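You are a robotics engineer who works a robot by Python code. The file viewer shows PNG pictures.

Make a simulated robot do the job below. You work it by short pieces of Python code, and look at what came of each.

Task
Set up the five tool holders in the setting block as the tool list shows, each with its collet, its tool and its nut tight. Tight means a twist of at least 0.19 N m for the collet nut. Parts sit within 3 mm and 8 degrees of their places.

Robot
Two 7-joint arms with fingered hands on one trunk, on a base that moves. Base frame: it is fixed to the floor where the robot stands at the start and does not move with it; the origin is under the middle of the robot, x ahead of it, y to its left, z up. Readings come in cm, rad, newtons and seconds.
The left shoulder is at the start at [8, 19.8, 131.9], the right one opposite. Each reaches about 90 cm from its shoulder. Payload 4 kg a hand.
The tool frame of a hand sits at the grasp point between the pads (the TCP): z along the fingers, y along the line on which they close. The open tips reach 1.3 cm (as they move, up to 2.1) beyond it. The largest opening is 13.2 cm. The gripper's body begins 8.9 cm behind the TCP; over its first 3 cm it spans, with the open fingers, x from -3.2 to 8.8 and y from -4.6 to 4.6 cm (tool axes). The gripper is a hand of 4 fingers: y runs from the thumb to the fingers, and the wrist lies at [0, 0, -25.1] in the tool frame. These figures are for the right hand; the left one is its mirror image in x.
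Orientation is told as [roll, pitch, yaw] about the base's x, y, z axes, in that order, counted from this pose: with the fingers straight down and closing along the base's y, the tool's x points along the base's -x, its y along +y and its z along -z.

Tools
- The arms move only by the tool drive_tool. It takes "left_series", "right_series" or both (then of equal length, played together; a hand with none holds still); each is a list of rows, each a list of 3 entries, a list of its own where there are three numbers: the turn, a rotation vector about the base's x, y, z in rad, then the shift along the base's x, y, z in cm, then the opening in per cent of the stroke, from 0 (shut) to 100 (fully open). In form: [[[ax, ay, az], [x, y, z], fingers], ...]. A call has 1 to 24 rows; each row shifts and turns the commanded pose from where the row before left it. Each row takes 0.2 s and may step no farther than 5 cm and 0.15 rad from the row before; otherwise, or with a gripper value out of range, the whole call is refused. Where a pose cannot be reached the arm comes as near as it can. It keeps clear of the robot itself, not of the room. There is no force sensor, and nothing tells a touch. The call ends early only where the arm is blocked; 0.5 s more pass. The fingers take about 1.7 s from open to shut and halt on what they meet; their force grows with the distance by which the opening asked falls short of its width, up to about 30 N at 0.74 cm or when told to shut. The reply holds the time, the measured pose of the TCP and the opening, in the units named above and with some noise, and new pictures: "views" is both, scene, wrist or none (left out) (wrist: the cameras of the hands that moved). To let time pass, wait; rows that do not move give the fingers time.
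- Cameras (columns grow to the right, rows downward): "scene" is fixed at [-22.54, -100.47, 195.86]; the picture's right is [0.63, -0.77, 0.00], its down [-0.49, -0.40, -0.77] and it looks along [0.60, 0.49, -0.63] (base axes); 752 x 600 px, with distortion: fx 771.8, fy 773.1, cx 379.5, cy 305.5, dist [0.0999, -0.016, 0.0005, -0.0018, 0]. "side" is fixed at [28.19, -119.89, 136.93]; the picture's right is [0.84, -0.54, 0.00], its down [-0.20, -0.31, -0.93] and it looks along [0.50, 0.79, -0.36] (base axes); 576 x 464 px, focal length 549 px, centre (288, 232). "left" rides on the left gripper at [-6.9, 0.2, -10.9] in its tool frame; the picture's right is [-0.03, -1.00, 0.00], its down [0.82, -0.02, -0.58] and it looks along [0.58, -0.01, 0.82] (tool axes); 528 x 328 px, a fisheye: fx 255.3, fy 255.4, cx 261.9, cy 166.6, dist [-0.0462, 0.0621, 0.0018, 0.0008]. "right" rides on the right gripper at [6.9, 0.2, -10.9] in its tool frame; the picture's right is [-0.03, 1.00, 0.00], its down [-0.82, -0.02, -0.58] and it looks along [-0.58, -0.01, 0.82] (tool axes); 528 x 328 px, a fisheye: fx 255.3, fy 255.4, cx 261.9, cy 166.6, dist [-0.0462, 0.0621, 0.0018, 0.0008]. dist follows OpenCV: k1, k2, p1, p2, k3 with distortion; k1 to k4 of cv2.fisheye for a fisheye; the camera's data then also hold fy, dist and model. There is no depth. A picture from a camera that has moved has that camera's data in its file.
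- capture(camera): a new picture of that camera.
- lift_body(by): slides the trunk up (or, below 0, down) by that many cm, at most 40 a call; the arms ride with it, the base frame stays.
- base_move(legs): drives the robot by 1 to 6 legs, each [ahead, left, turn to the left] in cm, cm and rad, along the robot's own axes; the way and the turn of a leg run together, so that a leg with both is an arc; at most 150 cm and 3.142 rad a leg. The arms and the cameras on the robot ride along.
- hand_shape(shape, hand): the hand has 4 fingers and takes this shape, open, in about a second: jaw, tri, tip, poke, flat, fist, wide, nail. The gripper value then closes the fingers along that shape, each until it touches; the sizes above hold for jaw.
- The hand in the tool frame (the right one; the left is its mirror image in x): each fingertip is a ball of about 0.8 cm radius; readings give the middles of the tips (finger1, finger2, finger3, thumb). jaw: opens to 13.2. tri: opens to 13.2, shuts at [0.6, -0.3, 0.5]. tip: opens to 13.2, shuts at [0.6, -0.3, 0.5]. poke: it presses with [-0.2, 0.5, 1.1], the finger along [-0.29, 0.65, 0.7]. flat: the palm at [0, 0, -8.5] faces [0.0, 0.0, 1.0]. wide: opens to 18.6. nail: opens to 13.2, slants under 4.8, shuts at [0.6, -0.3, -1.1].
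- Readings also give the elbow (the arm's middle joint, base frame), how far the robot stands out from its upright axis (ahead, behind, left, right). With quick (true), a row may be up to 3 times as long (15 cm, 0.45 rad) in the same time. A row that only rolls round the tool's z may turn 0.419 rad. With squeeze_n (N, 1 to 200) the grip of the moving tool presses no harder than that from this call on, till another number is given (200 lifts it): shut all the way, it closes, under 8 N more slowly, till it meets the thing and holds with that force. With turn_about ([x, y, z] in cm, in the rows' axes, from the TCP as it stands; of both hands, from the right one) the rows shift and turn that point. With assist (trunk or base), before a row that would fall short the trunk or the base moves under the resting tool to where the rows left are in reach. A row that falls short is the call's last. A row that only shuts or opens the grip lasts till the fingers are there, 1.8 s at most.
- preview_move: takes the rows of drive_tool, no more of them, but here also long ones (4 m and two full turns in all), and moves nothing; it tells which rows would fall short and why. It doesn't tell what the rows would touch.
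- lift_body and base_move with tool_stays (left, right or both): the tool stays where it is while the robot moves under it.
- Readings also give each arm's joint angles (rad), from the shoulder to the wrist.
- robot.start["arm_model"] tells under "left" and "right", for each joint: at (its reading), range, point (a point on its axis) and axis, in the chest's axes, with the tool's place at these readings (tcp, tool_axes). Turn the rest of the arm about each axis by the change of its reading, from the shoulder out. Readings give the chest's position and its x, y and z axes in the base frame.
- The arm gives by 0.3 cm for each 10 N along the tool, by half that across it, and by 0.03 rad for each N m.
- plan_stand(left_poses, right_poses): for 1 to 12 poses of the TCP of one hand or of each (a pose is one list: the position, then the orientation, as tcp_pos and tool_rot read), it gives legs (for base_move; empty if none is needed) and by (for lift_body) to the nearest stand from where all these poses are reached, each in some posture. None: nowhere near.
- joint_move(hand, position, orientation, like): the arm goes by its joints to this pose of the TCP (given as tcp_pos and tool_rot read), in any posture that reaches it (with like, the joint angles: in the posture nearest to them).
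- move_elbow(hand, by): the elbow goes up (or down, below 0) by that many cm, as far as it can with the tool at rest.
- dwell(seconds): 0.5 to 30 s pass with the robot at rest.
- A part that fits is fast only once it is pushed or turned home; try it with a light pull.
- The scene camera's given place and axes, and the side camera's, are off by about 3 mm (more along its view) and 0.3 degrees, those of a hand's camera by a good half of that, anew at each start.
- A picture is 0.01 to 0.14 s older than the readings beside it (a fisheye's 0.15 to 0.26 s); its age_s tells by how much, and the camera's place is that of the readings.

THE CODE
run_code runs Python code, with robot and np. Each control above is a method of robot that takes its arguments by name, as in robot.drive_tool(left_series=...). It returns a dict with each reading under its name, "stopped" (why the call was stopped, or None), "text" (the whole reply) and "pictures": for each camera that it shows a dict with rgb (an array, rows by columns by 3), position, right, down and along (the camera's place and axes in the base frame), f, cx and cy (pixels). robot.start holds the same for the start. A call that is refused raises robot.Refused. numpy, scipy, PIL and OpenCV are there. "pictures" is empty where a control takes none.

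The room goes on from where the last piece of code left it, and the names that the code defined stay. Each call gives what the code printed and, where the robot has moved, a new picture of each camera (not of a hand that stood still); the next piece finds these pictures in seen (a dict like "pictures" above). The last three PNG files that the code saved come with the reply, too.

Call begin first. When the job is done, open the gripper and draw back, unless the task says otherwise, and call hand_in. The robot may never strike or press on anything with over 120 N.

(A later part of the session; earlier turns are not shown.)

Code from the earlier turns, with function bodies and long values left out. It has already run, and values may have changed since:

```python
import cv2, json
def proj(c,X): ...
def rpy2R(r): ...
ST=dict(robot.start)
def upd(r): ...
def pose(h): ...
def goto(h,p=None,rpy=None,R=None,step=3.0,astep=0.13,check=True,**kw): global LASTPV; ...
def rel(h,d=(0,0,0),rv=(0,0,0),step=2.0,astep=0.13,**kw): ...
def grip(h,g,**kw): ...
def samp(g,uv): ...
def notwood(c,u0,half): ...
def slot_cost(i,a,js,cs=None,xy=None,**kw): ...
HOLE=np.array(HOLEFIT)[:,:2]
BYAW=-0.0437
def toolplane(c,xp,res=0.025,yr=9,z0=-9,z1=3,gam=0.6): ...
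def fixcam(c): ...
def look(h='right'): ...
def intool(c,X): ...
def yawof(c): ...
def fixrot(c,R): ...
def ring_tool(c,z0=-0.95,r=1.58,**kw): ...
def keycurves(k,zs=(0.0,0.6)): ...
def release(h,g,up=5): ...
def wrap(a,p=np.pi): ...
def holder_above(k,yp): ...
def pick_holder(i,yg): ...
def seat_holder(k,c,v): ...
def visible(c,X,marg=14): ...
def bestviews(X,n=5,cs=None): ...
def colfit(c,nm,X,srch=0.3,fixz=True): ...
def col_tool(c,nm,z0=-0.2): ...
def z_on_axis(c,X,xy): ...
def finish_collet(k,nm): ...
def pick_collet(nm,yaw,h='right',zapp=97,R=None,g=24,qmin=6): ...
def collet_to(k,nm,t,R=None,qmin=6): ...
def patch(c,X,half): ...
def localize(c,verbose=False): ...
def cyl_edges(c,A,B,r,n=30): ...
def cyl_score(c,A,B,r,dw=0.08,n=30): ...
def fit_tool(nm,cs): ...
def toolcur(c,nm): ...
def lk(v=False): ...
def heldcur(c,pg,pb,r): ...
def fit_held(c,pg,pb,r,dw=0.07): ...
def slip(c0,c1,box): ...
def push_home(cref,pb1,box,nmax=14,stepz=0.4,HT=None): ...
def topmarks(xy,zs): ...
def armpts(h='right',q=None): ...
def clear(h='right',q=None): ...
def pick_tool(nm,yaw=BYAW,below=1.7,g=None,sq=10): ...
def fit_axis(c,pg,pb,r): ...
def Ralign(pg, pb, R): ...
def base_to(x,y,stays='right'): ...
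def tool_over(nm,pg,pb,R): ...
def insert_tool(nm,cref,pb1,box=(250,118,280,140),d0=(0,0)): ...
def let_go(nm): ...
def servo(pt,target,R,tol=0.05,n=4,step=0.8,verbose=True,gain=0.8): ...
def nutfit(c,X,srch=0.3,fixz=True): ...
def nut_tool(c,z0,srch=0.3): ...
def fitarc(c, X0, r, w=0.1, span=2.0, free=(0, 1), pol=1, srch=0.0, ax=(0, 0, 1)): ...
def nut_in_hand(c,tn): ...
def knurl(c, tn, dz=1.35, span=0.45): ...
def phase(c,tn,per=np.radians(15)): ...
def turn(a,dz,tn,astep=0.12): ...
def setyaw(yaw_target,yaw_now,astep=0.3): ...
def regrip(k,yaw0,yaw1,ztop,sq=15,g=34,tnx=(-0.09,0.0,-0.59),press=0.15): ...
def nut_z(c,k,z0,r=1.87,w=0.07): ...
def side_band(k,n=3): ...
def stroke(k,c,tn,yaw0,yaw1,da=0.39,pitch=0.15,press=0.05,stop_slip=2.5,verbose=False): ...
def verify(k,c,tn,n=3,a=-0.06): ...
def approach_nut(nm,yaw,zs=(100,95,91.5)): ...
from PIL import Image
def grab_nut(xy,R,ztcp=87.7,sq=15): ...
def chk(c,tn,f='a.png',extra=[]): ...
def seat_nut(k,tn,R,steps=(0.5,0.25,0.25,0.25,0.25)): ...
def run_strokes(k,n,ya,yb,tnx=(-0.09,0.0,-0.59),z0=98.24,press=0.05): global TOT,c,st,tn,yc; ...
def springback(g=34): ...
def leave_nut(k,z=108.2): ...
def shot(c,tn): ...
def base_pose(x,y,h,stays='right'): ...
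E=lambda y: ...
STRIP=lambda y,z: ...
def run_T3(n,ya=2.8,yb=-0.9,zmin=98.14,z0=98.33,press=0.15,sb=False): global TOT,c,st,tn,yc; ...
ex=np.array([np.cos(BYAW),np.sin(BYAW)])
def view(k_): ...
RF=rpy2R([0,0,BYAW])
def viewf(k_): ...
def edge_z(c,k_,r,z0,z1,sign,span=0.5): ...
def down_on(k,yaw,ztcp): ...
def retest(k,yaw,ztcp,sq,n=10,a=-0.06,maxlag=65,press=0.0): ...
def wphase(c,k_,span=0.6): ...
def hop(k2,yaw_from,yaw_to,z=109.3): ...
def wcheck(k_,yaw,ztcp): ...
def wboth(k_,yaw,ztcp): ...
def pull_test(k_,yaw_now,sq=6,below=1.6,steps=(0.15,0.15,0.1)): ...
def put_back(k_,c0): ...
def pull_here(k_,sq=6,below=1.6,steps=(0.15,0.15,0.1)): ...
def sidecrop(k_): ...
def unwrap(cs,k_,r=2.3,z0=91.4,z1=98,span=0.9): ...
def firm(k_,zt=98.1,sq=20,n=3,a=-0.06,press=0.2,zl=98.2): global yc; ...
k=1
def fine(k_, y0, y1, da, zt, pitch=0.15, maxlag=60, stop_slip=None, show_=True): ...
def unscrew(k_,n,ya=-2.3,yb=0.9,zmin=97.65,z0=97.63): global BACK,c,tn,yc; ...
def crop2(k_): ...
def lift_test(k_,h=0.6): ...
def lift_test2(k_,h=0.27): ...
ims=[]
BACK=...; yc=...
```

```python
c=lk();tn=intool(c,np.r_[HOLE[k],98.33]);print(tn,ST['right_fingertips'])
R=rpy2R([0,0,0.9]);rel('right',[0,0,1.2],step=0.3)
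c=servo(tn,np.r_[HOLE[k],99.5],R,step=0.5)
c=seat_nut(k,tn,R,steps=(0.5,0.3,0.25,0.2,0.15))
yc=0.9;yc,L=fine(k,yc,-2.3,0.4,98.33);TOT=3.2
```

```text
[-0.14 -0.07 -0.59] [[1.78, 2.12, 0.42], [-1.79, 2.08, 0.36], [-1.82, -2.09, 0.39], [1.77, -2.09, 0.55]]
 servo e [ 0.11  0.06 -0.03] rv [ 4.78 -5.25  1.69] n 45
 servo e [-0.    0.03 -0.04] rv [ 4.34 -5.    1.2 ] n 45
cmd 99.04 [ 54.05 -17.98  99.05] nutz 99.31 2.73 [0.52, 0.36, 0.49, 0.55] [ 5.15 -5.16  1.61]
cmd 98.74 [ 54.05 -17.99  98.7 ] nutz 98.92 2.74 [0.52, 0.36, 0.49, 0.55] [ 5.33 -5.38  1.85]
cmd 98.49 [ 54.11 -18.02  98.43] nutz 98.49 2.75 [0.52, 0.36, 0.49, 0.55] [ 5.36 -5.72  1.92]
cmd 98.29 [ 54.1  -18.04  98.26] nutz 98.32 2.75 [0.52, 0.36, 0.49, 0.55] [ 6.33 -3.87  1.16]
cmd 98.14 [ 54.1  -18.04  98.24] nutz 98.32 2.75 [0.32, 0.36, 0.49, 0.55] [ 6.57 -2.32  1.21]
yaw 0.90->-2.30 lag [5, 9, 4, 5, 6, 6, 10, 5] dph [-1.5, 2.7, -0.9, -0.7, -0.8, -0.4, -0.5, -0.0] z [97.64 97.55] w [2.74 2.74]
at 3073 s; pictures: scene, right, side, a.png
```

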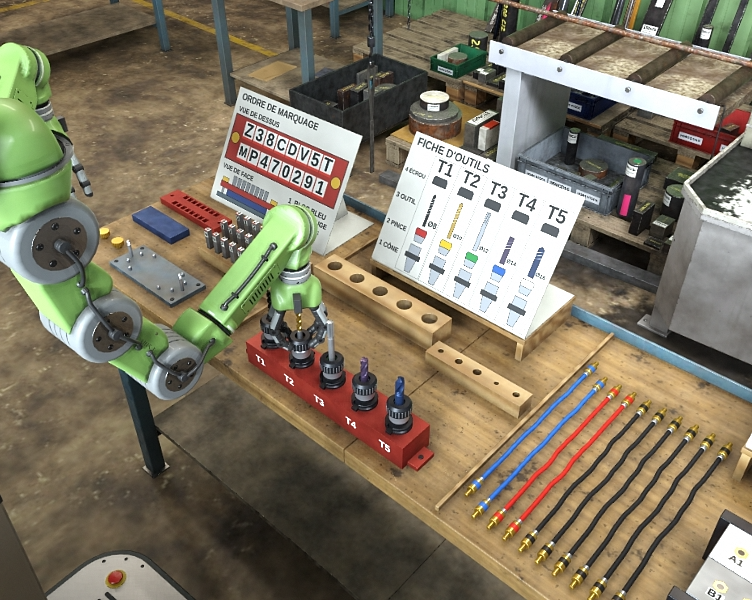

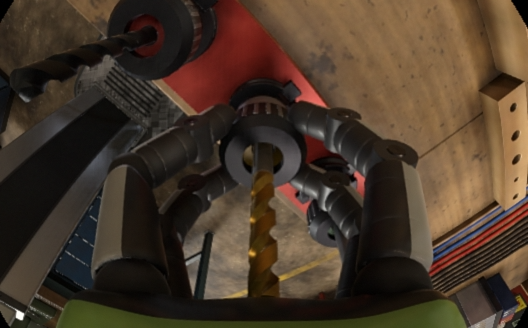

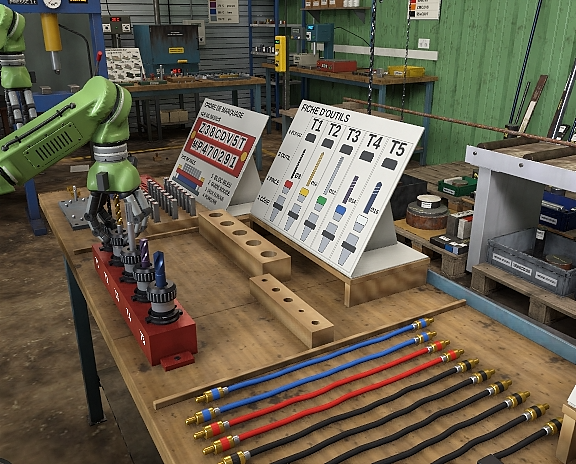

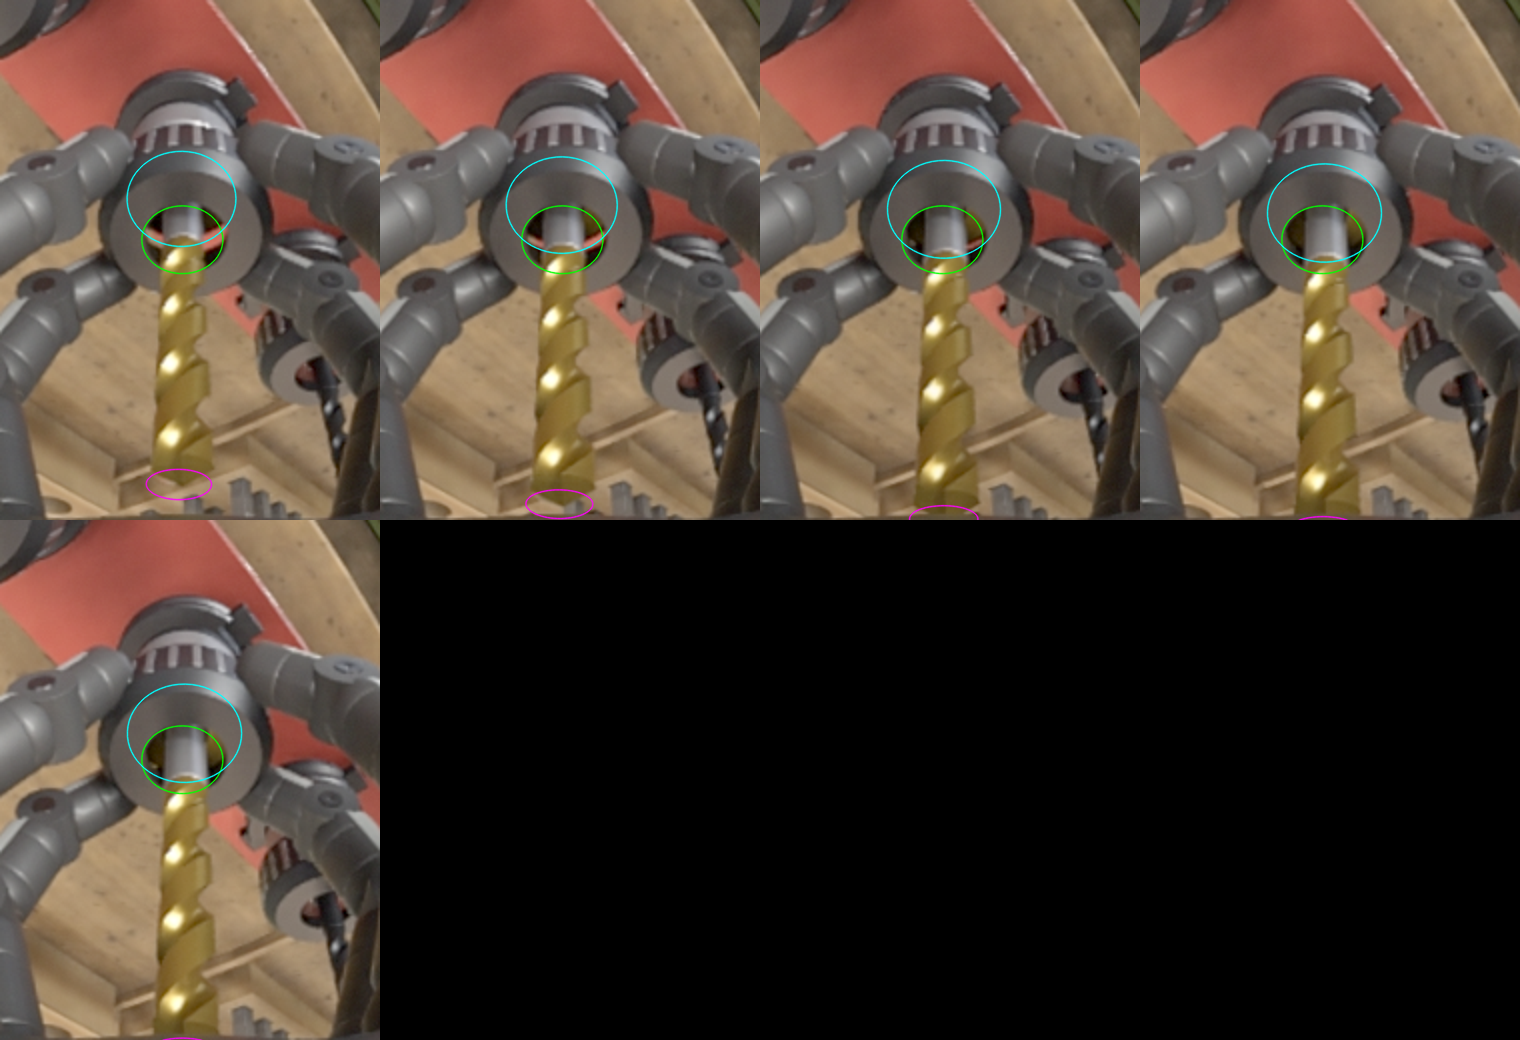

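```python
def screw(k_,n,ya=0.9,yb=-2.3,zmin=97.6,z0=98.33,da=0.41,sq=15):
    global TOT,yc,c,tn
    for i in range(n):
        zt=z0-0.15*TOT/2/np.pi;ztcp=max(zmin,zt-0.6)
        c,tn=regrip(k_,yc,ya,zt,tnx=(-0.05,0,ztcp-zt),sq=sq)
        yc,L=fine(k_,ya,yb,da,zt,maxlag=30,stop_slip=2.5);TOT+=ya-yc;c=lk()
        print('total %.0f'%np.degrees(TOT),'nutz %.2f'%nut_z(c,k_,zt-0.07)[0])
        if abs(yc-yb)>0.01: break
        rel('right',[0,0,0.08])
rel('right',[0,0,0.08]);grip('right',34);upd(robot.move_elbow(hand='right',by=4))
screw(k,6)
```

```text
regrip [ 54.04 -18.05  98.21] 2.75 [[1.78, 2.16, 0.52], [-1.82, 2.15, 0.41], [-1.73, -2.15, 0.44], [1.95, -1.92, 0.46]] q7 -0.398 [np.float64(23.8), np.float64(15.2), np.float64(10.6)] [24.12, -17.2, 114.57]
yaw 0.90->-2.30 lag [6, 5, 4, 0, -1, -3, 7, 2] dph [0.2, -0.3, 0.5, -0.4, -0.1, 0.9, -0.6, -0.4] z [97.55 97.57] w [2.79 2.64]
total 367 nutz 98.26
regrip [ 54.06 -18.    98.11] 2.86 [[1.88, 2.07, 0.45], [-1.74, 2.05, 0.41], [-1.81, -2.15, 0.54], [1.83, -2.04, 0.39]] q7 -0.401 [np.float64(24.0), np.float64(15.4), np.float64(10.6)] [24.12, -17.11, 114.19]
yaw 0.90->-2.30 lag [-2, -2, -1, 1, -4, -5, 4, -1] dph [0.8, 1.1, -0.1, -0.6, -1.1, 0.7, 0.1, -1.1] z [97.5  97.54] w [2.87 2.8 ]
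total 550 nutz 98.23
regrip [ 54.06 -17.97  98.09] 2.9 [[1.78, 2.04, 0.55], [-1.82, 2.12, 0.48], [-1.73, -1.99, 0.45], [1.82, -2.1, 0.46]] q7 -0.393 [np.float64(24.2), np.float64(15.5), np.float64(10.8)] [24.06, -17.04, 114.55]
yaw 0.90->-2.30 lag [1, -2, -4, 2, -3, -3, -4, 4] dph [-0.6, 0.2, 2.1, -2.0, -0.1, 0.7, -0.4, 0.4] z [97.59 97.58] w [2.9  2.89]
total 733 nutz 97.85
regrip [ 54.03 -17.98  98.13] 2.87 [[1.8, 1.99, 0.49], [-1.81, 2.03, 0.46], [-1.79, -2.31, 0.48], [1.92, -1.97, 0.38]] q7 -0.4 [np.float64(24.2), np.float64(15.5), np.float64(10.8)] [24.06, -17.05, 114.72]
yaw 0.90->-2.30 lag [-1, -1, 0, -2, 1, -2, 2, 0] dph [0.1, 1.5, 0.6, 0.1, -0.3, 0.5, -1.0, 0.3] z [97.66 97.65] w [2.91 2.82]
total 917 nutz 97.79
regrip [ 54.07 -18.09  97.92] 2.69 [[1.86, 2.0, 0.45], [-1.82, 2.17, 0.37], [-1.78, -2.1, 0.52], [1.92, -1.91, 0.45]] q7 -0.394 [np.float64(23.9), np.float64(15.3), np.float64(10.6)] [24.03, -16.83, 114.59]
yaw 0.90->-2.30 lag [-1, 3, 0, 5, -2, 2, 6, 2] dph [-0.0, 1.1, 0.9, 0.2, -0.2, -1.6, -1.2, 0.0] z [97.57 97.54] w [2.63 2.54]
total 1100 nutz 97.90
regrip [ 54.04 -18.06  97.84] 2.51 [[1.81, 2.14, 0.48], [-1.82, 2.27, 0.45], [-1.77, -2.16, 0.54], [1.95, -1.84, 0.47]] q7 -0.391 [np.float64(24.1), np.float64(15.5), np.float64(10.7)] [24.28, -17.36, 114.72]
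yaw 0.90->-2.30 lag [5, 2, 5, 7, 4, 2, 5, 4] dph [-0.8, 0.2, 1.3, -0.6, -0.8, 0.2, -0.4, 0.5] z [97.56 97.54] w [2.53 2.48]
total 1283 nutz 97.76
at 3240 s; pictures: scene, side
```

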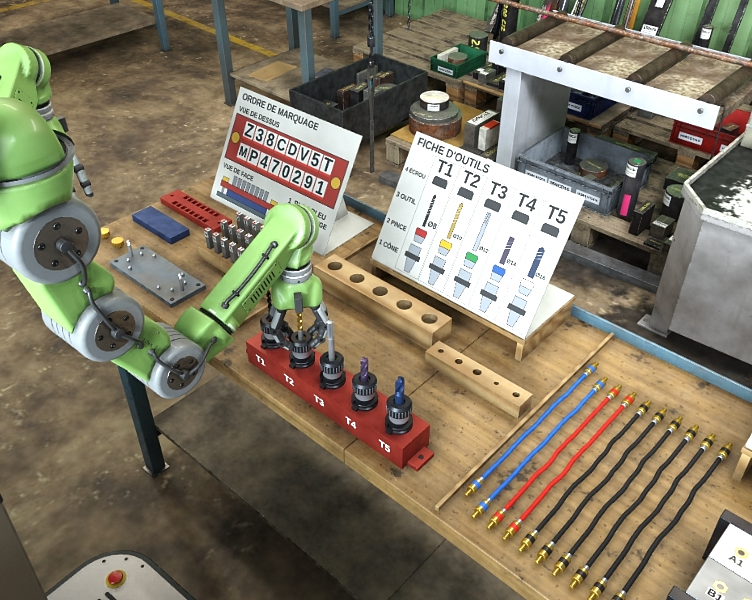

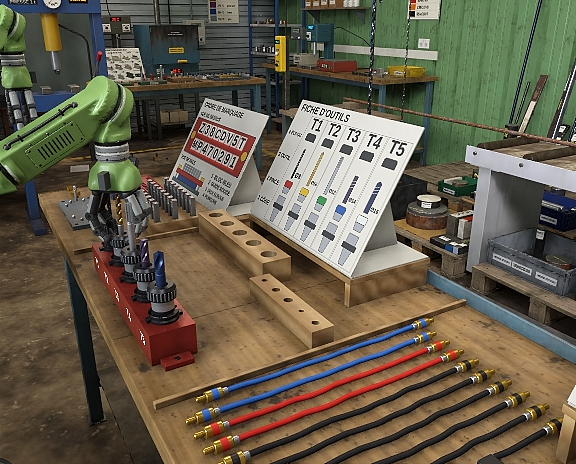

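```python
screw(k,1,ya=0.9,yb=-0.8,zmin=97.55)
screw(k,1,ya=0.9,yb=-2.3,zmin=97.5,da=0.14)
```

```text
regrip [ 54.03 -17.97  97.81] 2.82 [[1.82, 1.98, 0.4], [-1.8, 2.08, 0.47], [-1.75, -2.2, 0.48], [1.87, -2.07, 0.55]] q7 -0.398 [np.float64(24.1), np.float64(15.4), np.float64(10.6)] [24.13, -17.15, 114.55]
yaw 0.90->-0.80 lag [0, 1, 2, 3, 6] dph [0.1, 0.2, 0.9, 0.2, 0.7] z [97.52 97.43] w [2.82 2.73]
total 1381 nutz 98.07
regrip [ 54.03 -18.03  97.69] 2.97 [[1.85, 2.04, 0.43], [-1.78, 2.15, 0.52], [-1.77, -2.17, 0.46], [1.9, -2.08, 0.35]] q7 -0.391 [np.float64(24.2), np.float64(15.5), np.float64(10.7)] [24.18, -17.1, 114.35]
yaw 0.90->-2.30 lag [-2, -1, -3, -1, 4, -1, -1, 1, -5, -2, -3, -6, -6, 1, -2, -1, -6, 2, -2, 2, -1, -3, 0] dph [-0.1, 0.5, -0.2, 1.7, -0.5, 0.1, 0.7, -0.3, 0.5, -0.1, -0.3, 1.2, -0.5, -0.8, -1.2, 1.0, -0.4, -0.4, -0.6, 0.0, -0.7, -0.2, 0.8] z [97.41 97.38] w [2.88 2.88]
total 1564 nutz 97.70
at 3305 s; pictures: scene, right, side
```

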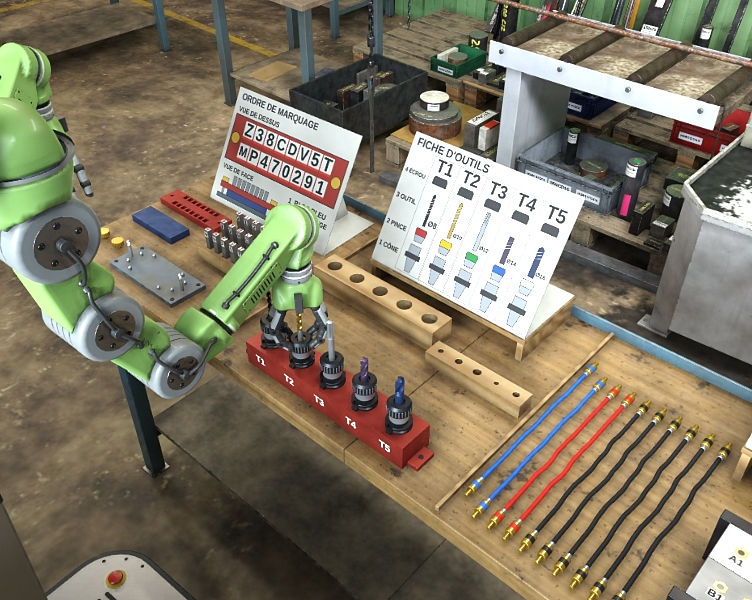

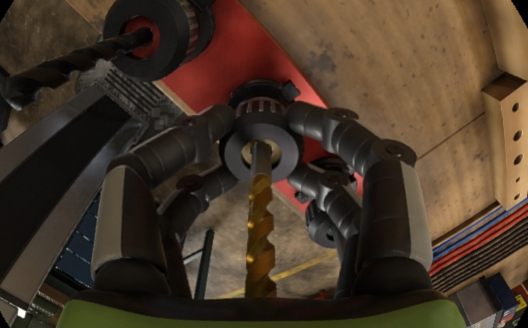

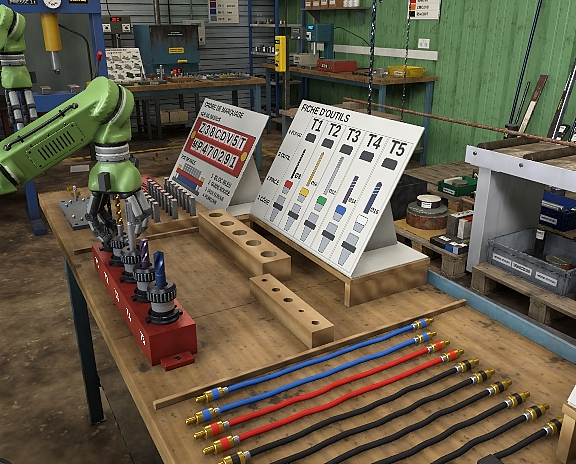

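```python
screw(k,1,ya=0.9,yb=-2.3,zmin=97.5,da=0.14,z0=98.38)
```

```text
regrip [ 54.08 -17.93  97.8 ] 2.9 [[1.85, 2.17, 0.43], [-1.81, 1.96, 0.46], [-1.75, -2.0, 0.41], [1.9, -1.96, 0.42]] q7 -0.396 [np.float64(23.9), np.float64(15.3), np.float64(10.5)] [24.35, -16.93, 114.27]
yaw 0.90->0.07 lag [9, 10, 10, 13, 15, 17] dph [-0.1, -0.1, -0.7, -1.1, -0.1, -4.1] z [97.8  97.88] w [2.8  2.74]
total 1612 nutz 97.70
at 3323 s; pictures: scene, right, side
```

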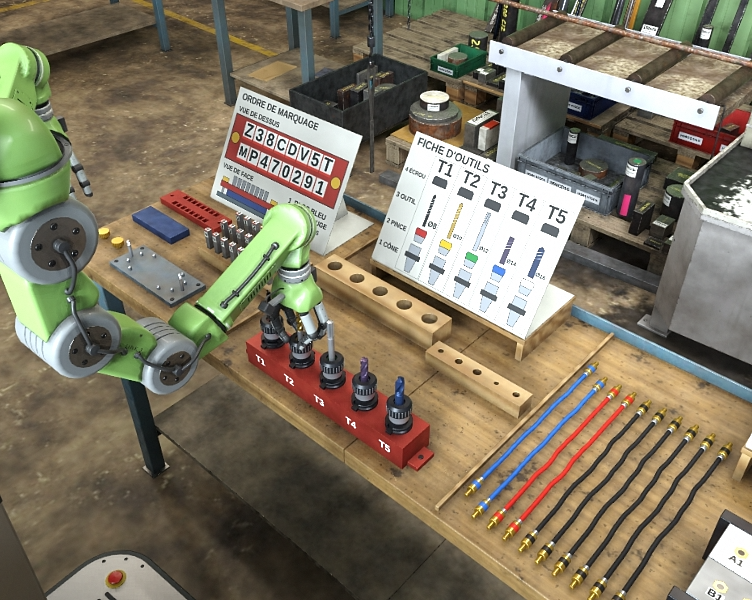

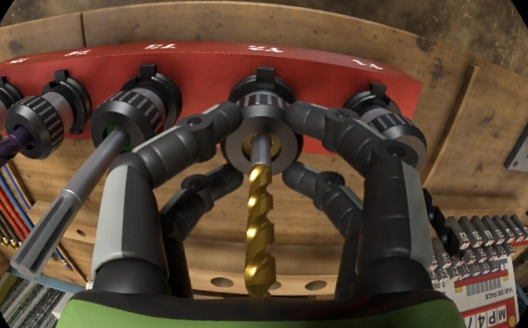

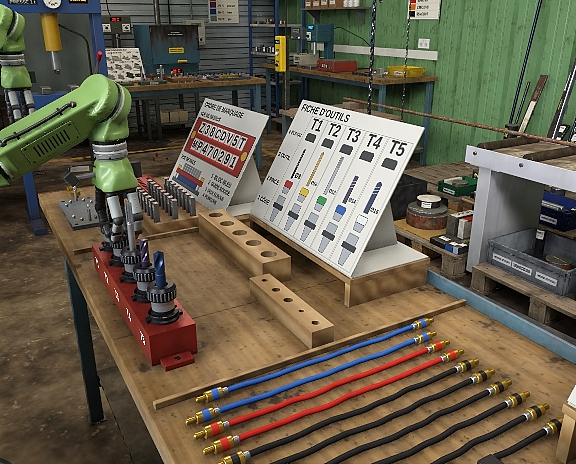

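```python
grip('right',34);setyaw(BYAW,yc);yc=BYAW
for _ in range(4): firm(k,zt=98.05,n=3,a=-0.07)
hop(0,yc,BYAW,z=109.0);k=0
base_to(5,10)
c=down_on(k,BYAW,97.1);yc=BYAW;m0=wphase(c,k,0.5)[0]
grip('right',0,squeeze_n=15)
yc,L=fine(k,yc,yc+0.12,0.02,97.7,pitch=0,maxlag=14)
springback();setyaw(BYAW,yc);yc=BYAW;c=lk();print('rib phase',m0,'->',wphase(c,k,0.5)[0])
```

```text
grip [ 54.02 -17.96  98.15] 2.16 nut moved on closing 0.3
hand -3.3 ribs -1.1  nut total 2.2  lag 12  z 98.16 w 2.15
hand -3.8 ribs -1.1  nut total 4.9  lag 17  z 98.16 w 2.15
hand -4.0 ribs 0.4  nut total 9.3  lag 17  z 98.14 w 2.15
spring-back -16.0 mrad -> 0.53 N m reading 0.501 0.486
==> rib phase 7.1 -> 13.7, nut turned -8.3
grip [ 54.03 -18.06  98.11] 2.17 nut moved on closing 0.0
hand -2.9 ribs -0.3  nut total 2.6  lag 19  z 98.12 w 2.14
hand -3.9 ribs 0.9  nut total 7.5  lag 21  z 98.12 w 2.14
hand -3.8 ribs -1.1  nut total 10.2  lag 24  z 98.09 w 2.15
spring-back -19.1 mrad -> 0.64 N m reading 0.506 0.487
==> rib phase 13.1 -> 4.5, nut turned -8.6
grip [ 54.03 -17.99  98.13] 2.19 nut moved on closing 0.4
hand -3.0 ribs -2.5  nut total 0.5  lag 17  z 98.15 w 2.19
hand -3.7 ribs -1.7  nut total 2.6  lag 22  z 98.14 w 2.19
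hand -3.9 ribs -2.5  nut total 4.0  lag 25  z 98.14 w 2.19
spring-back -21.2 mrad -> 0.71 N m reading 0.507 0.485
==> rib phase 4.6 -> 14.9, nut turned -4.7
grip [ 54.03 -18.    98.08] 2.28 nut moved on closing 0.6
hand -3.0 ribs -2.1  nut total 0.9  lag 18  z 98.10 w 2.30
hand -3.6 ribs -1.4  nut total 3.1  lag 26  z 98.08 w 2.30
hand -4.1 ribs -1.2  nut total 6.0  lag 23  z 98.09 w 2.31
spring-back -22.9 mrad -> 0.76 N m reading 0.506 0.483
==> rib phase 0.0 -> 10.6, nut turned -4.4
base [4.97, 9.52, -0.0] chest [5.28, 10.11, 142.78] [np.float64(27.1), np.float64(21.0), np.float64(21.0)]
at [54.39 -9.62 97.13] [np.float64(24.7), np.float64(16.1), np.float64(11.5)]
yaw -0.04->0.08 lag [-4, -1, -3, -8, -5, -3] dph [0.4, -1.1, 1.5, 0.8, -0.1, -0.4] z [97.01 97.07] w [2.7  2.68]
spring-back 1.2 mrad -> -0.04 N m reading 0.074 0.075
rib phase 4.272693490271771 -> 10.750201037112088
at 3420 s; pictures: scene, right, left, side
```

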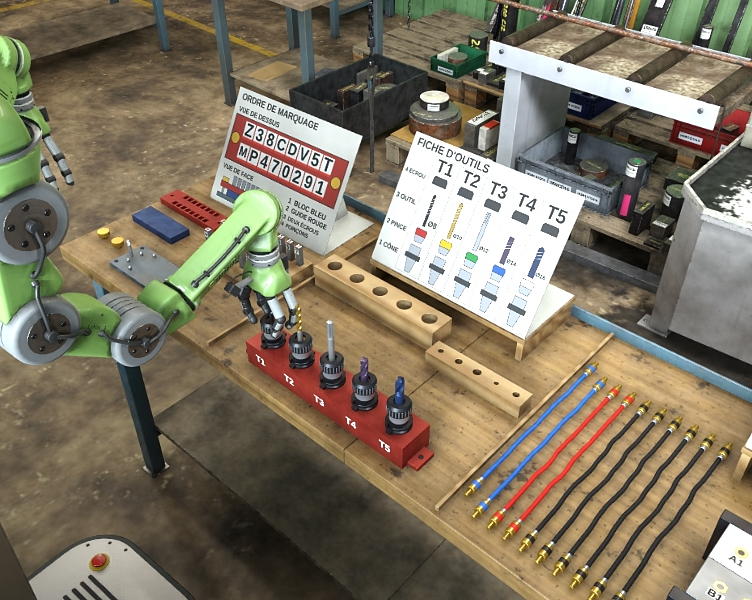

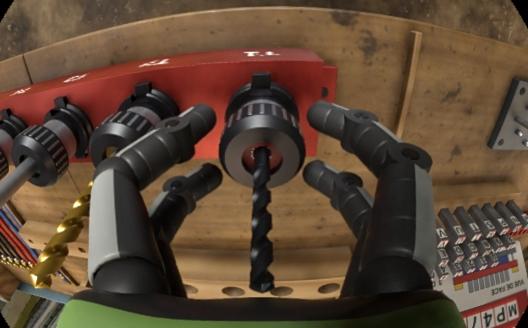

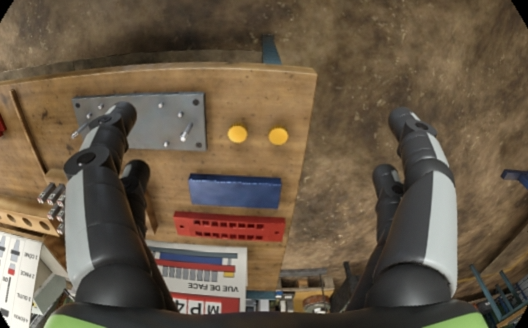

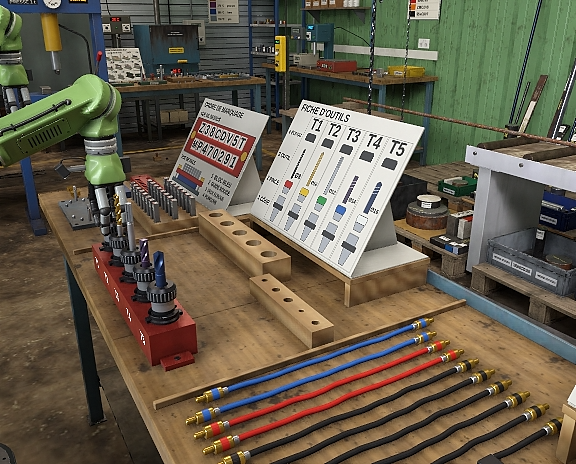

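```python
cA=lk();grip('right',0,squeeze_n=15)
yc,L=fine(k,yc,yc+0.2,0.025,97.7,pitch=0,maxlag=14)
springback();setyaw(BYAW,yc);yc=BYAW;cB=lk();print('rib phase',wphase(cA,k,0.5)[0],'->',wphase(cB,k,0.5)[0])
def keyview(c,k_,z=93.3):
    g=np.linspace(-1.6,1.6,480);U,V=np.meshgrid(g,np.linspace(-3.6,-1.2,360));ey=np.array([-ex[1],ex[0]])
    P=np.c_[HOLE[k_]+np.outer(V.ravel(),ex)+np.outer(U.ravel(),ey),np.full(U.size,z)];uv=proj(c,P).astype(np.float32).reshape(U.shape+(2,))
    im=cv2.remap(c['rgb'],uv[...,0],uv[...,1],cv2.INTER_CUBIC).astype(float);im=(255*np.clip(im/150,0,1)**0.6).astype(np.uint8);im[::10,240]=(0,255,0);return im
Image.fromarray(np.hstack([keyview(c,0),keyview(cA,0),keyview(cB,0)])).save('a.png')
```

```text
yaw -0.04->0.16 lag [-9, -4, -5, -3, -4, -8, -6, -3] dph [-0.8, 0.8, -1.4, 0.6, -0.3, 0.2, -0.5, 0.5] z [97.09 97.09] w [2.77 2.75]
spring-back 0.4 mrad -> -0.01 N m reading 0.159 0.159
rib phase 10.24379068811447 -> 7.416302304050671
at 3437 s; pictures: scene, side, a.png
```

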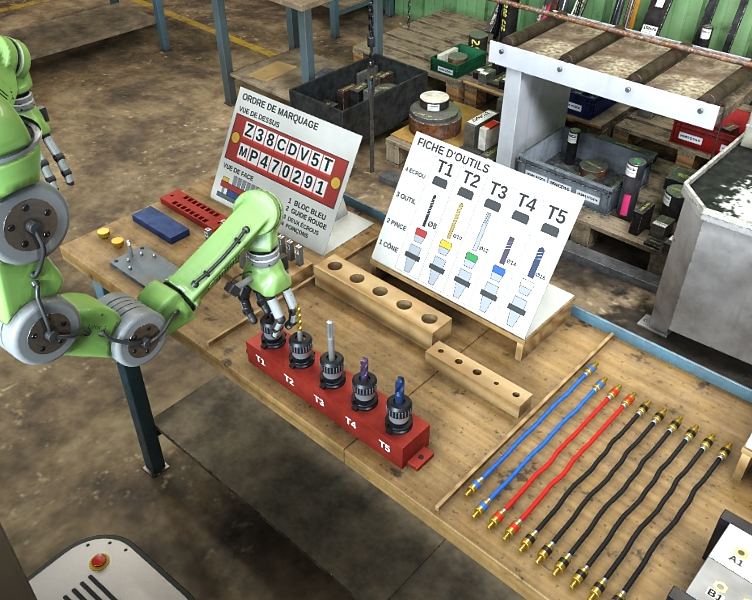

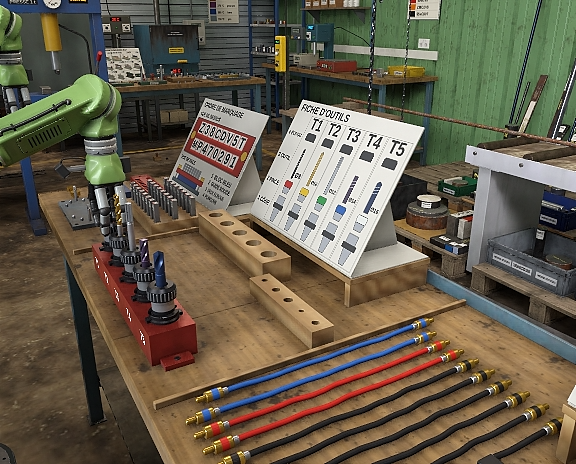

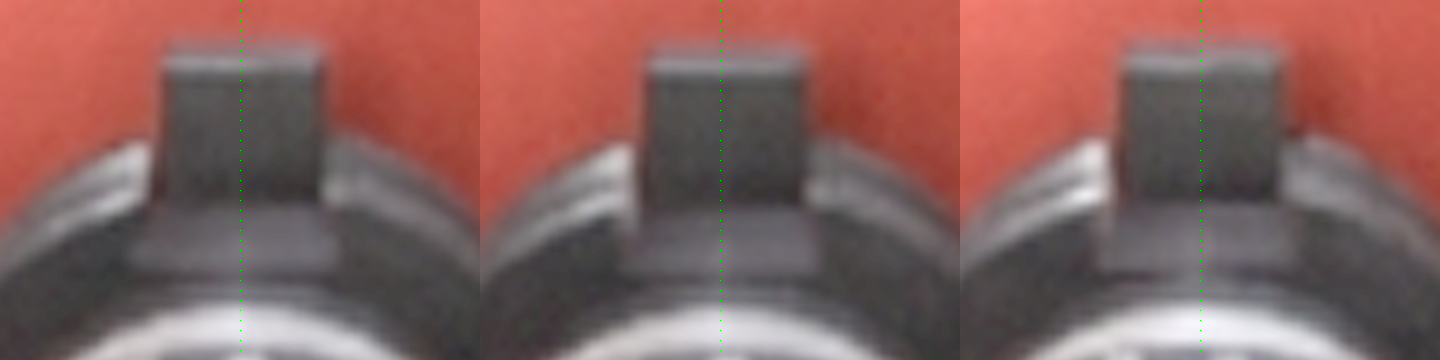

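```python
c,tn=regrip(k,yc,-0.5,97.7);yc=-0.5
yc,L=fine(k,yc,0.7,0.2,97.7)
# stop expected after about 18+69 = 87 deg
yc,L=fine(k,yc,-0.6,0.13,97.73)
yc,L=fine(k,yc,-1.2,0.03,97.7,maxlag=25)
springback();setyaw(BYAW,yc);yc=BYAW;c=servo(np.array([-0.05,0,0]),np.r_[HOLE[k],97.1],RF,verbose=False,tol=0.1,n=2);print('rib phase',wphase(c,k,0.5)[0])
```

```text
regrip [54.35 -9.62 97.63] 2.57 [[1.71, 1.92, 0.41], [-1.75, 2.41, 0.44], [-1.82, -2.18, 0.49], [1.84, -1.62, 0.45]] q7 1.052 [np.float64(24.5), np.float64(15.9), np.float64(11.4)] [24.26, -9.48, 114.14]
yaw -0.50->0.70 lag [-1, 2, -1, 0, -4, -2] dph [0.5, -0.3, -0.8, 0.2, 0.9, -1.4] z [97.07 97.11] w [2.52 2.58]
yaw 0.70->-0.60 lag [3, 11, 3, 6, 9, 10, 6, 4, 0, 7] dph [1.6, 0.0, -0.8, -1.4, 0.7, 0.9, 0.5, 0.6, -1.0, 0.9] z [97.08 97.04] w [2.64 2.6 ]
yaw -0.60->-1.20 lag [4, -2, 4, -3, 4, -1, 5, 1, 0, 0, 0, 0, 0, 0, -1, -2, 2, -3, -2, -2] dph [0.2, -0.1, -0.0, 0.7, -1.6, 1.8, -0.1, 0.2, -0.2, -0.8, 1.2, 0.2, -0.1, -0.4, 0.4, 0.5, -0.3, -0.1, -0.0, -0.4] z [97.02 97.06] w [2.6  2.59]
spring-back -1.2 mrad -> 0.04 N m reading -1.197 -1.2
rib phase 12.956785894269114
at 3500 s; pictures: scene, side
```

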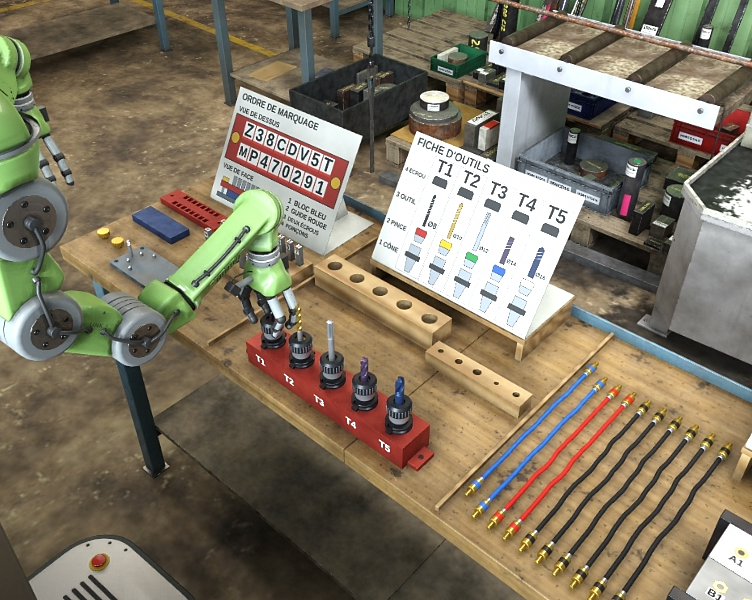

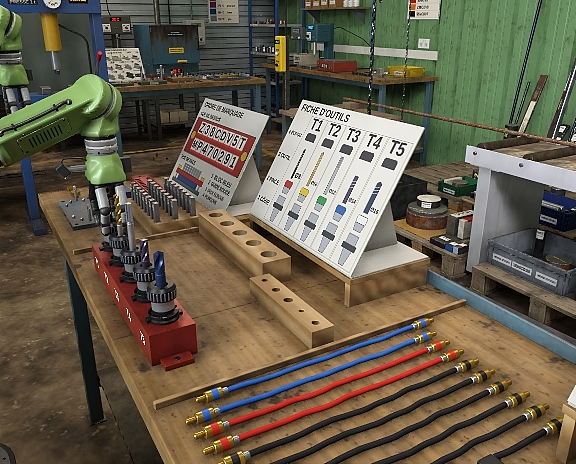

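```python
TOT=np.radians(1460+22)
screw(k,1,ya=0.9,yb=-2.3,zmin=96.9,da=0.12,z0=98.3)
```

```text
regrip [54.42 -9.55 97.6 ] 2.92 [[1.79, 2.01, 0.35], [-1.86, 2.1, 0.39], [-1.79, -2.17, 0.47], [1.91, -2.07, 0.27]] q7 -0.255 [np.float64(25.3), np.float64(16.7), np.float64(11.6)] [24.1, -9.76, 116.1]
yaw 0.90->-2.30 lag [-1, -5, 0, -4, 1, 4, -1, -3, -1, -2, 1, 1, 5, -2, 6, 4, 8, 6, 16, 13, 11, 11, 18, 19, 18, 12, 22] dph [-0.6, 0.9, 0.6, -0.3, -0.8, 0.0, 0.6, 0.8, -0.0, -0.7, 1.2, -1.6, 1.1, 0.1, -0.6, 0.3, -0.2, -0.7, 0.0, -0.1, -0.9, -0.5, -0.2, -0.6, -1.0, -2.0, -5.9] z [97.02 97.05] w [2.92 2.85]
total 1665 nutz 97.81
at 3540 s; pictures: scene, right, side
```

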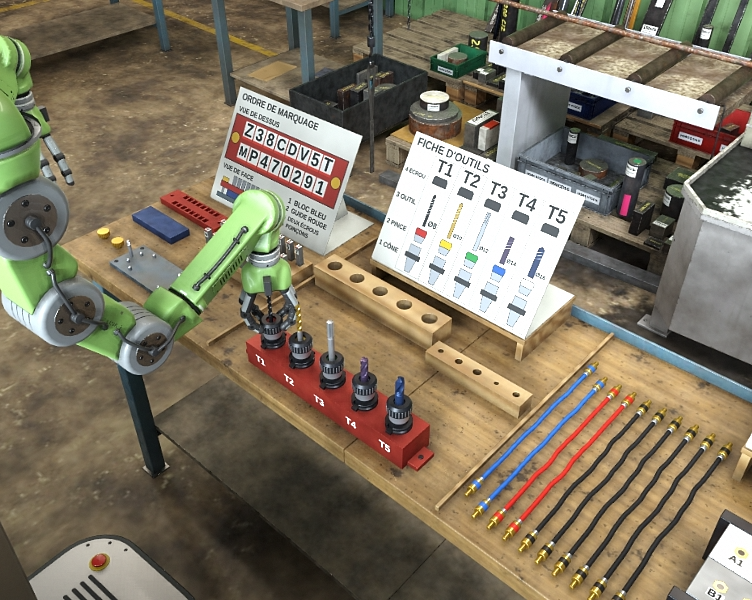

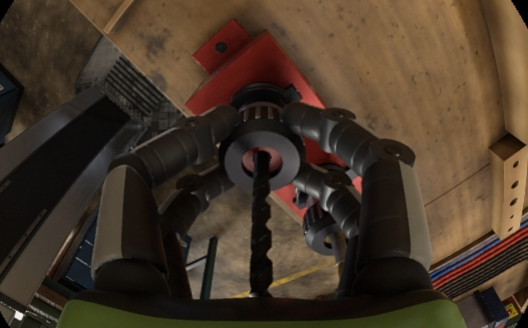

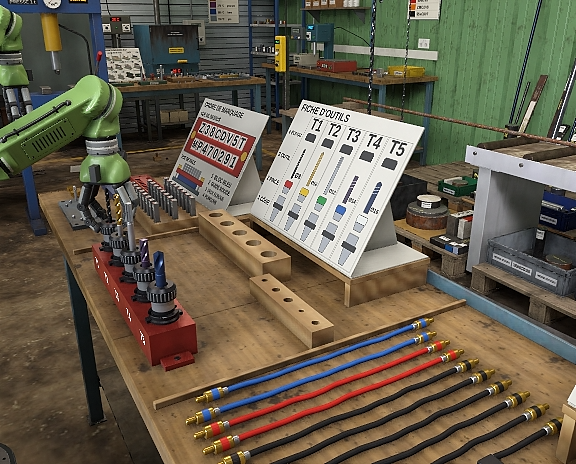

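```python
springback();setyaw(BYAW,yc);yc=BYAW
firm(k,zt=98.1,n=3,a=-0.07);firm(k,zt=98.1,n=3,a=-0.07)
# over to T4, behind the row of tools
p=pose('right')[0];rel('right',[0,0,3],step=1);rel('right',[0,0,109-p[2]-3],step=2)
goto('right',np.r_[HOLE[0]+10*ex,109],R=RF,step=2)
base_to(5,-14,stays=None)
k=3;goto('right',np.r_[HOLE[k]+10*ex,108],R=RF,step=2);goto('right',np.r_[HOLE[k],107.5],R=RF,step=1.5)
c=down_on(k,BYAW,97.1);yc=BYAW;print('rib phase',wphase(c,k,0.5)[0])
c,tn=regrip(k,yc,0.6,97.7);yc=0.6
yc,L=fine(k,yc,0.9,0.05,97.7)
yc,L=fine(k,yc,2.2,0.22,97.7)
```

```text
spring-back -25.8 mrad -> 0.86 N m reading -2.273 -2.297
grip [54.33 -9.65 98.33] 2.09 nut moved on closing 0.4
hand -3.0 ribs -1.9  nut total 1.2  lag 17  z 98.35 w 2.06
hand -3.8 ribs -2.6  nut total 2.4  lag 20  z 98.36 w 1.93
hand -3.7 ribs -4.2  nut total 1.9  lag 26  z 98.35 w 1.89
spring-back -22.1 mrad -> 0.74 N m reading 0.514 0.492
==> rib phase 9.6 -> 8.4, nut turned -1.2
grip [54.37 -9.59 98.23] 2.14 nut moved on closing 0.5
hand -2.7 ribs -0.5  nut total 2.1  lag 24  z 98.25 w 2.14
hand -3.7 ribs 0.9  nut total 6.8  lag 28  z 98.26 w 2.15
hand -3.9 ribs -0.0  nut total 10.6  lag 31  z 98.25 w 2.15
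spring-back -29.0 mrad -> 0.97 N m reading 0.522 0.492
==> rib phase 7.6 -> 0.1, nut turned -7.5
base [4.95, -13.58, 0.002] chest [5.24, -13.58, 143.31] [np.float64(21.3), np.float64(16.8), np.float64(17.8)]
goto err [-0.09  0.24  0.19]
at [ 53.25 -34.83  97.03] [np.float64(26.4), np.float64(18.0), np.float64(12.3)]
rib phase 3.8108574537820057
regrip [ 53.32 -34.87  97.63] 2.61 [[1.81, 1.98, 0.48], [-1.83, 2.26, 0.52], [-1.78, -2.17, 0.52], [1.92, -1.79, 0.49]] q7 0.08 [np.float64(26.7), np.float64(18.2), np.float64(12.3)] [22.5, -33.64, 118.08]
yaw 0.60->0.90 lag [-5, -2, 5, 4, -1, -5] dph [1.1, 2.1, -0.6, -0.0, -0.4, 0.6] z [97.03 97.02] w [2.6  2.55]
yaw 0.90->2.20 lag [9, 6, 5, 10, 10, 10] dph [-0.3, -0.2, -1.5, 0.1, 0.1, 1.4] z [97.06 97.09] w [2.59 2.6 ]
at 3620 s; pictures: scene, right, left, side
```

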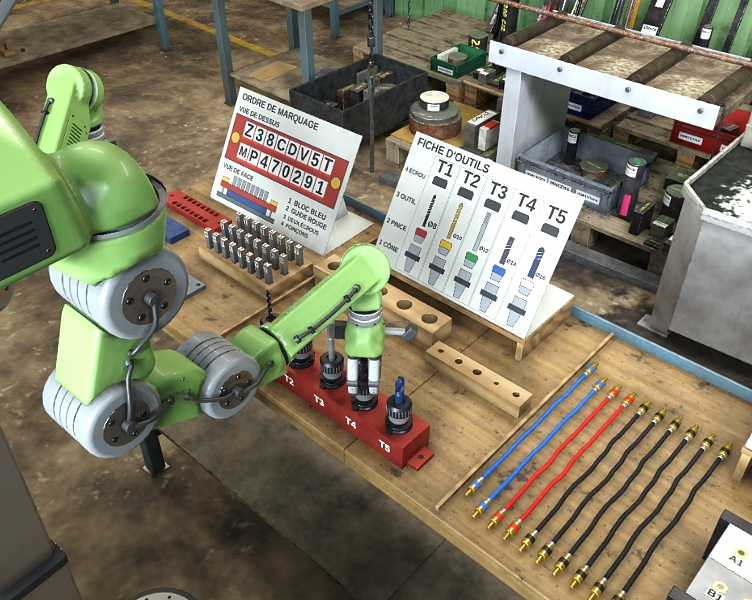

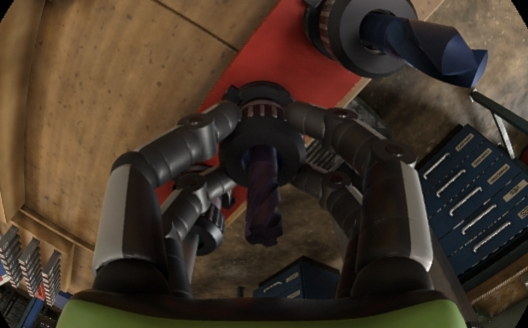

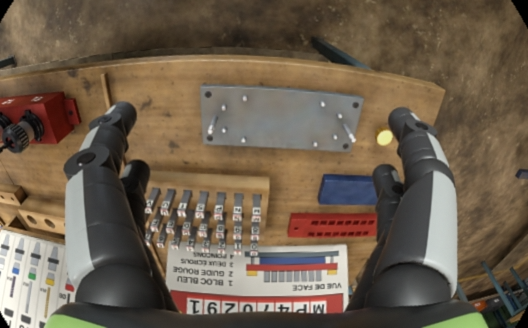

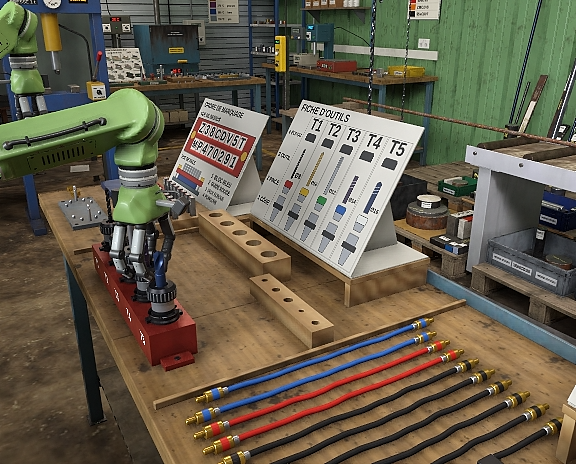

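```python
yc,L=fine(k,yc,0.85,0.15,97.73,maxlag=25)
yc,L=fine(k,yc,0.25,0.03,97.7,maxlag=22)
if abs(yc-0.25)<0.01: yc,L=fine(k,yc,-0.9,0.12,97.68,maxlag=25,stop_slip=2.5)
print(yc)
```

```text
yaw 2.20->0.85 lag [-1, 3, 5, 1, 4, 5, 3, 0, 4] dph [-1.0, -0.5, -0.4, 0.5, -0.5, 0.8, 0.9, 0.7, -1.4] z [97.07 97.07] w [2.6  2.62]
yaw 0.85->0.25 lag [4, 9, 1, -2, 2, -5, -1, -7, -6, -6, -2, -3, 3, -2, -4, -1, -1, -7, -8, 0] dph [1.0, -0.9, 1.6, -0.1, -0.2, -1.1, -0.1, -0.4, 1.5, 1.6, -2.9, 1.1, -0.2, -0.3, 0.1, 0.0, 1.0, 0.5, -1.4, 0.1] z [97.09 97.04] w [2.63 2.62]
yaw 0.25->-0.90 lag [-4, -1, -1, -7, -7, -2, -4, -6, 0, -2] dph [-0.1, 0.4, 0.0, 0.7, -0.3, 0.3, -1.2, 1.1, 0.4, 0.1] z [97.06 97.04] w [2.62 2.62]
-0.8999999999999999
at 3671 s; pictures: scene, right, side
```

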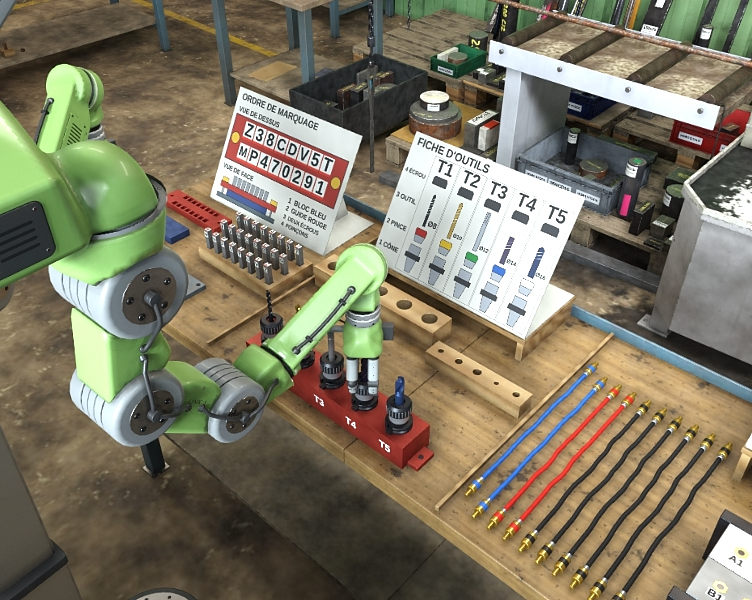

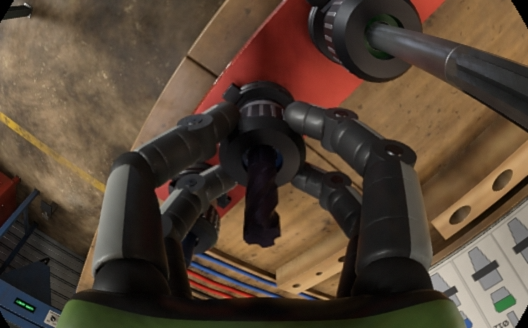

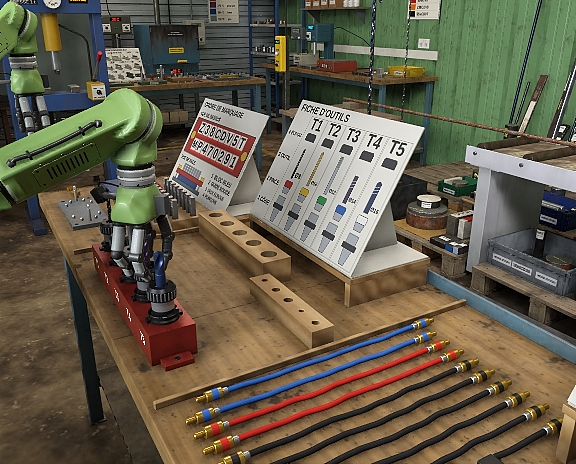

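```python
TOT=np.radians(1440+86)
screw(k,1,ya=2.4,yb=-0.9,zmin=96.9,da=0.12,z0=98.3)
springback();setyaw(BYAW,yc);yc=BYAW
for _ in range(3): firm(k,zt=98.1,n=3,a=-0.07)
```

```text
regrip [ 53.24 -34.8   97.69] 2.75 [[1.79, 2.2, 0.45], [-1.75, 1.99, 0.5], [-1.7, -1.99, 0.49], [1.91, -2.16, 0.54]] q7 -1.649 [np.float64(27.6), np.float64(19.0), np.float64(12.3)] [22.54, -33.58, 120.06]
yaw 2.40->0.63 lag [7, 3, 9, 5, 7, 12, 15, 13, 12, 18, 12, 15, 20, 21, 22] dph [-0.6, 0.0, -0.7, -0.5, -0.5, -0.7, 0.1, -0.6, 0.1, -0.8, -0.8, -0.6, -1.9, -1.2, -3.7] z [97.08 97.02] w [2.73 2.69]
total 1627 nutz 97.73
spring-back -20.5 mrad -> 0.68 N m reading 0.651 0.631
grip [ 53.27 -34.8   98.21] 2.13 nut moved on closing 0.0
hand -2.6 ribs -0.6  nut total 2.0  lag 24  z 98.19 w 2.16
hand -3.8 ribs 0.4  nut total 6.2  lag 28  z 98.19 w 2.16
hand -3.8 ribs -0.7  nut total 9.3  lag 31  z 98.19 w 2.16
spring-back -25.6 mrad -> 0.85 N m reading 0.516 0.491
==> rib phase 9.9 -> 1.3, nut turned -8.6
grip [ 53.26 -34.74  98.18] 2.13 nut moved on closing -0.1
hand -3.0 ribs -2.0  nut total 1.0  lag 18  z 98.14 w 2.14
hand -3.4 ribs -3.1  nut total 1.3  lag 28  z 98.14 w 2.13
hand -3.9 ribs -2.1  nut total 3.1  lag 29  z 98.14 w 2.13
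spring-back -25.7 mrad -> 0.86 N m reading 0.516 0.493
==> rib phase 1.5 -> 14.1, nut turned -2.4
grip [ 53.28 -34.79  98.28] 2.01 nut moved on closing -0.1
hand -2.8 ribs -2.2  nut total 0.7  lag 21  z 98.25 w 2.08
hand -3.5 ribs -3.0  nut total 1.1  lag 30  z 98.25 w 2.10
hand -4.0 ribs -4.1  nut total 1.0  lag 30  z 98.23 w 2.11
spring-back -23.8 mrad -> 0.79 N m reading 0.517 0.493
==> rib phase 13.9 -> 13.3, nut turned -0.5
at 3755 s; pictures: scene, right, side
```

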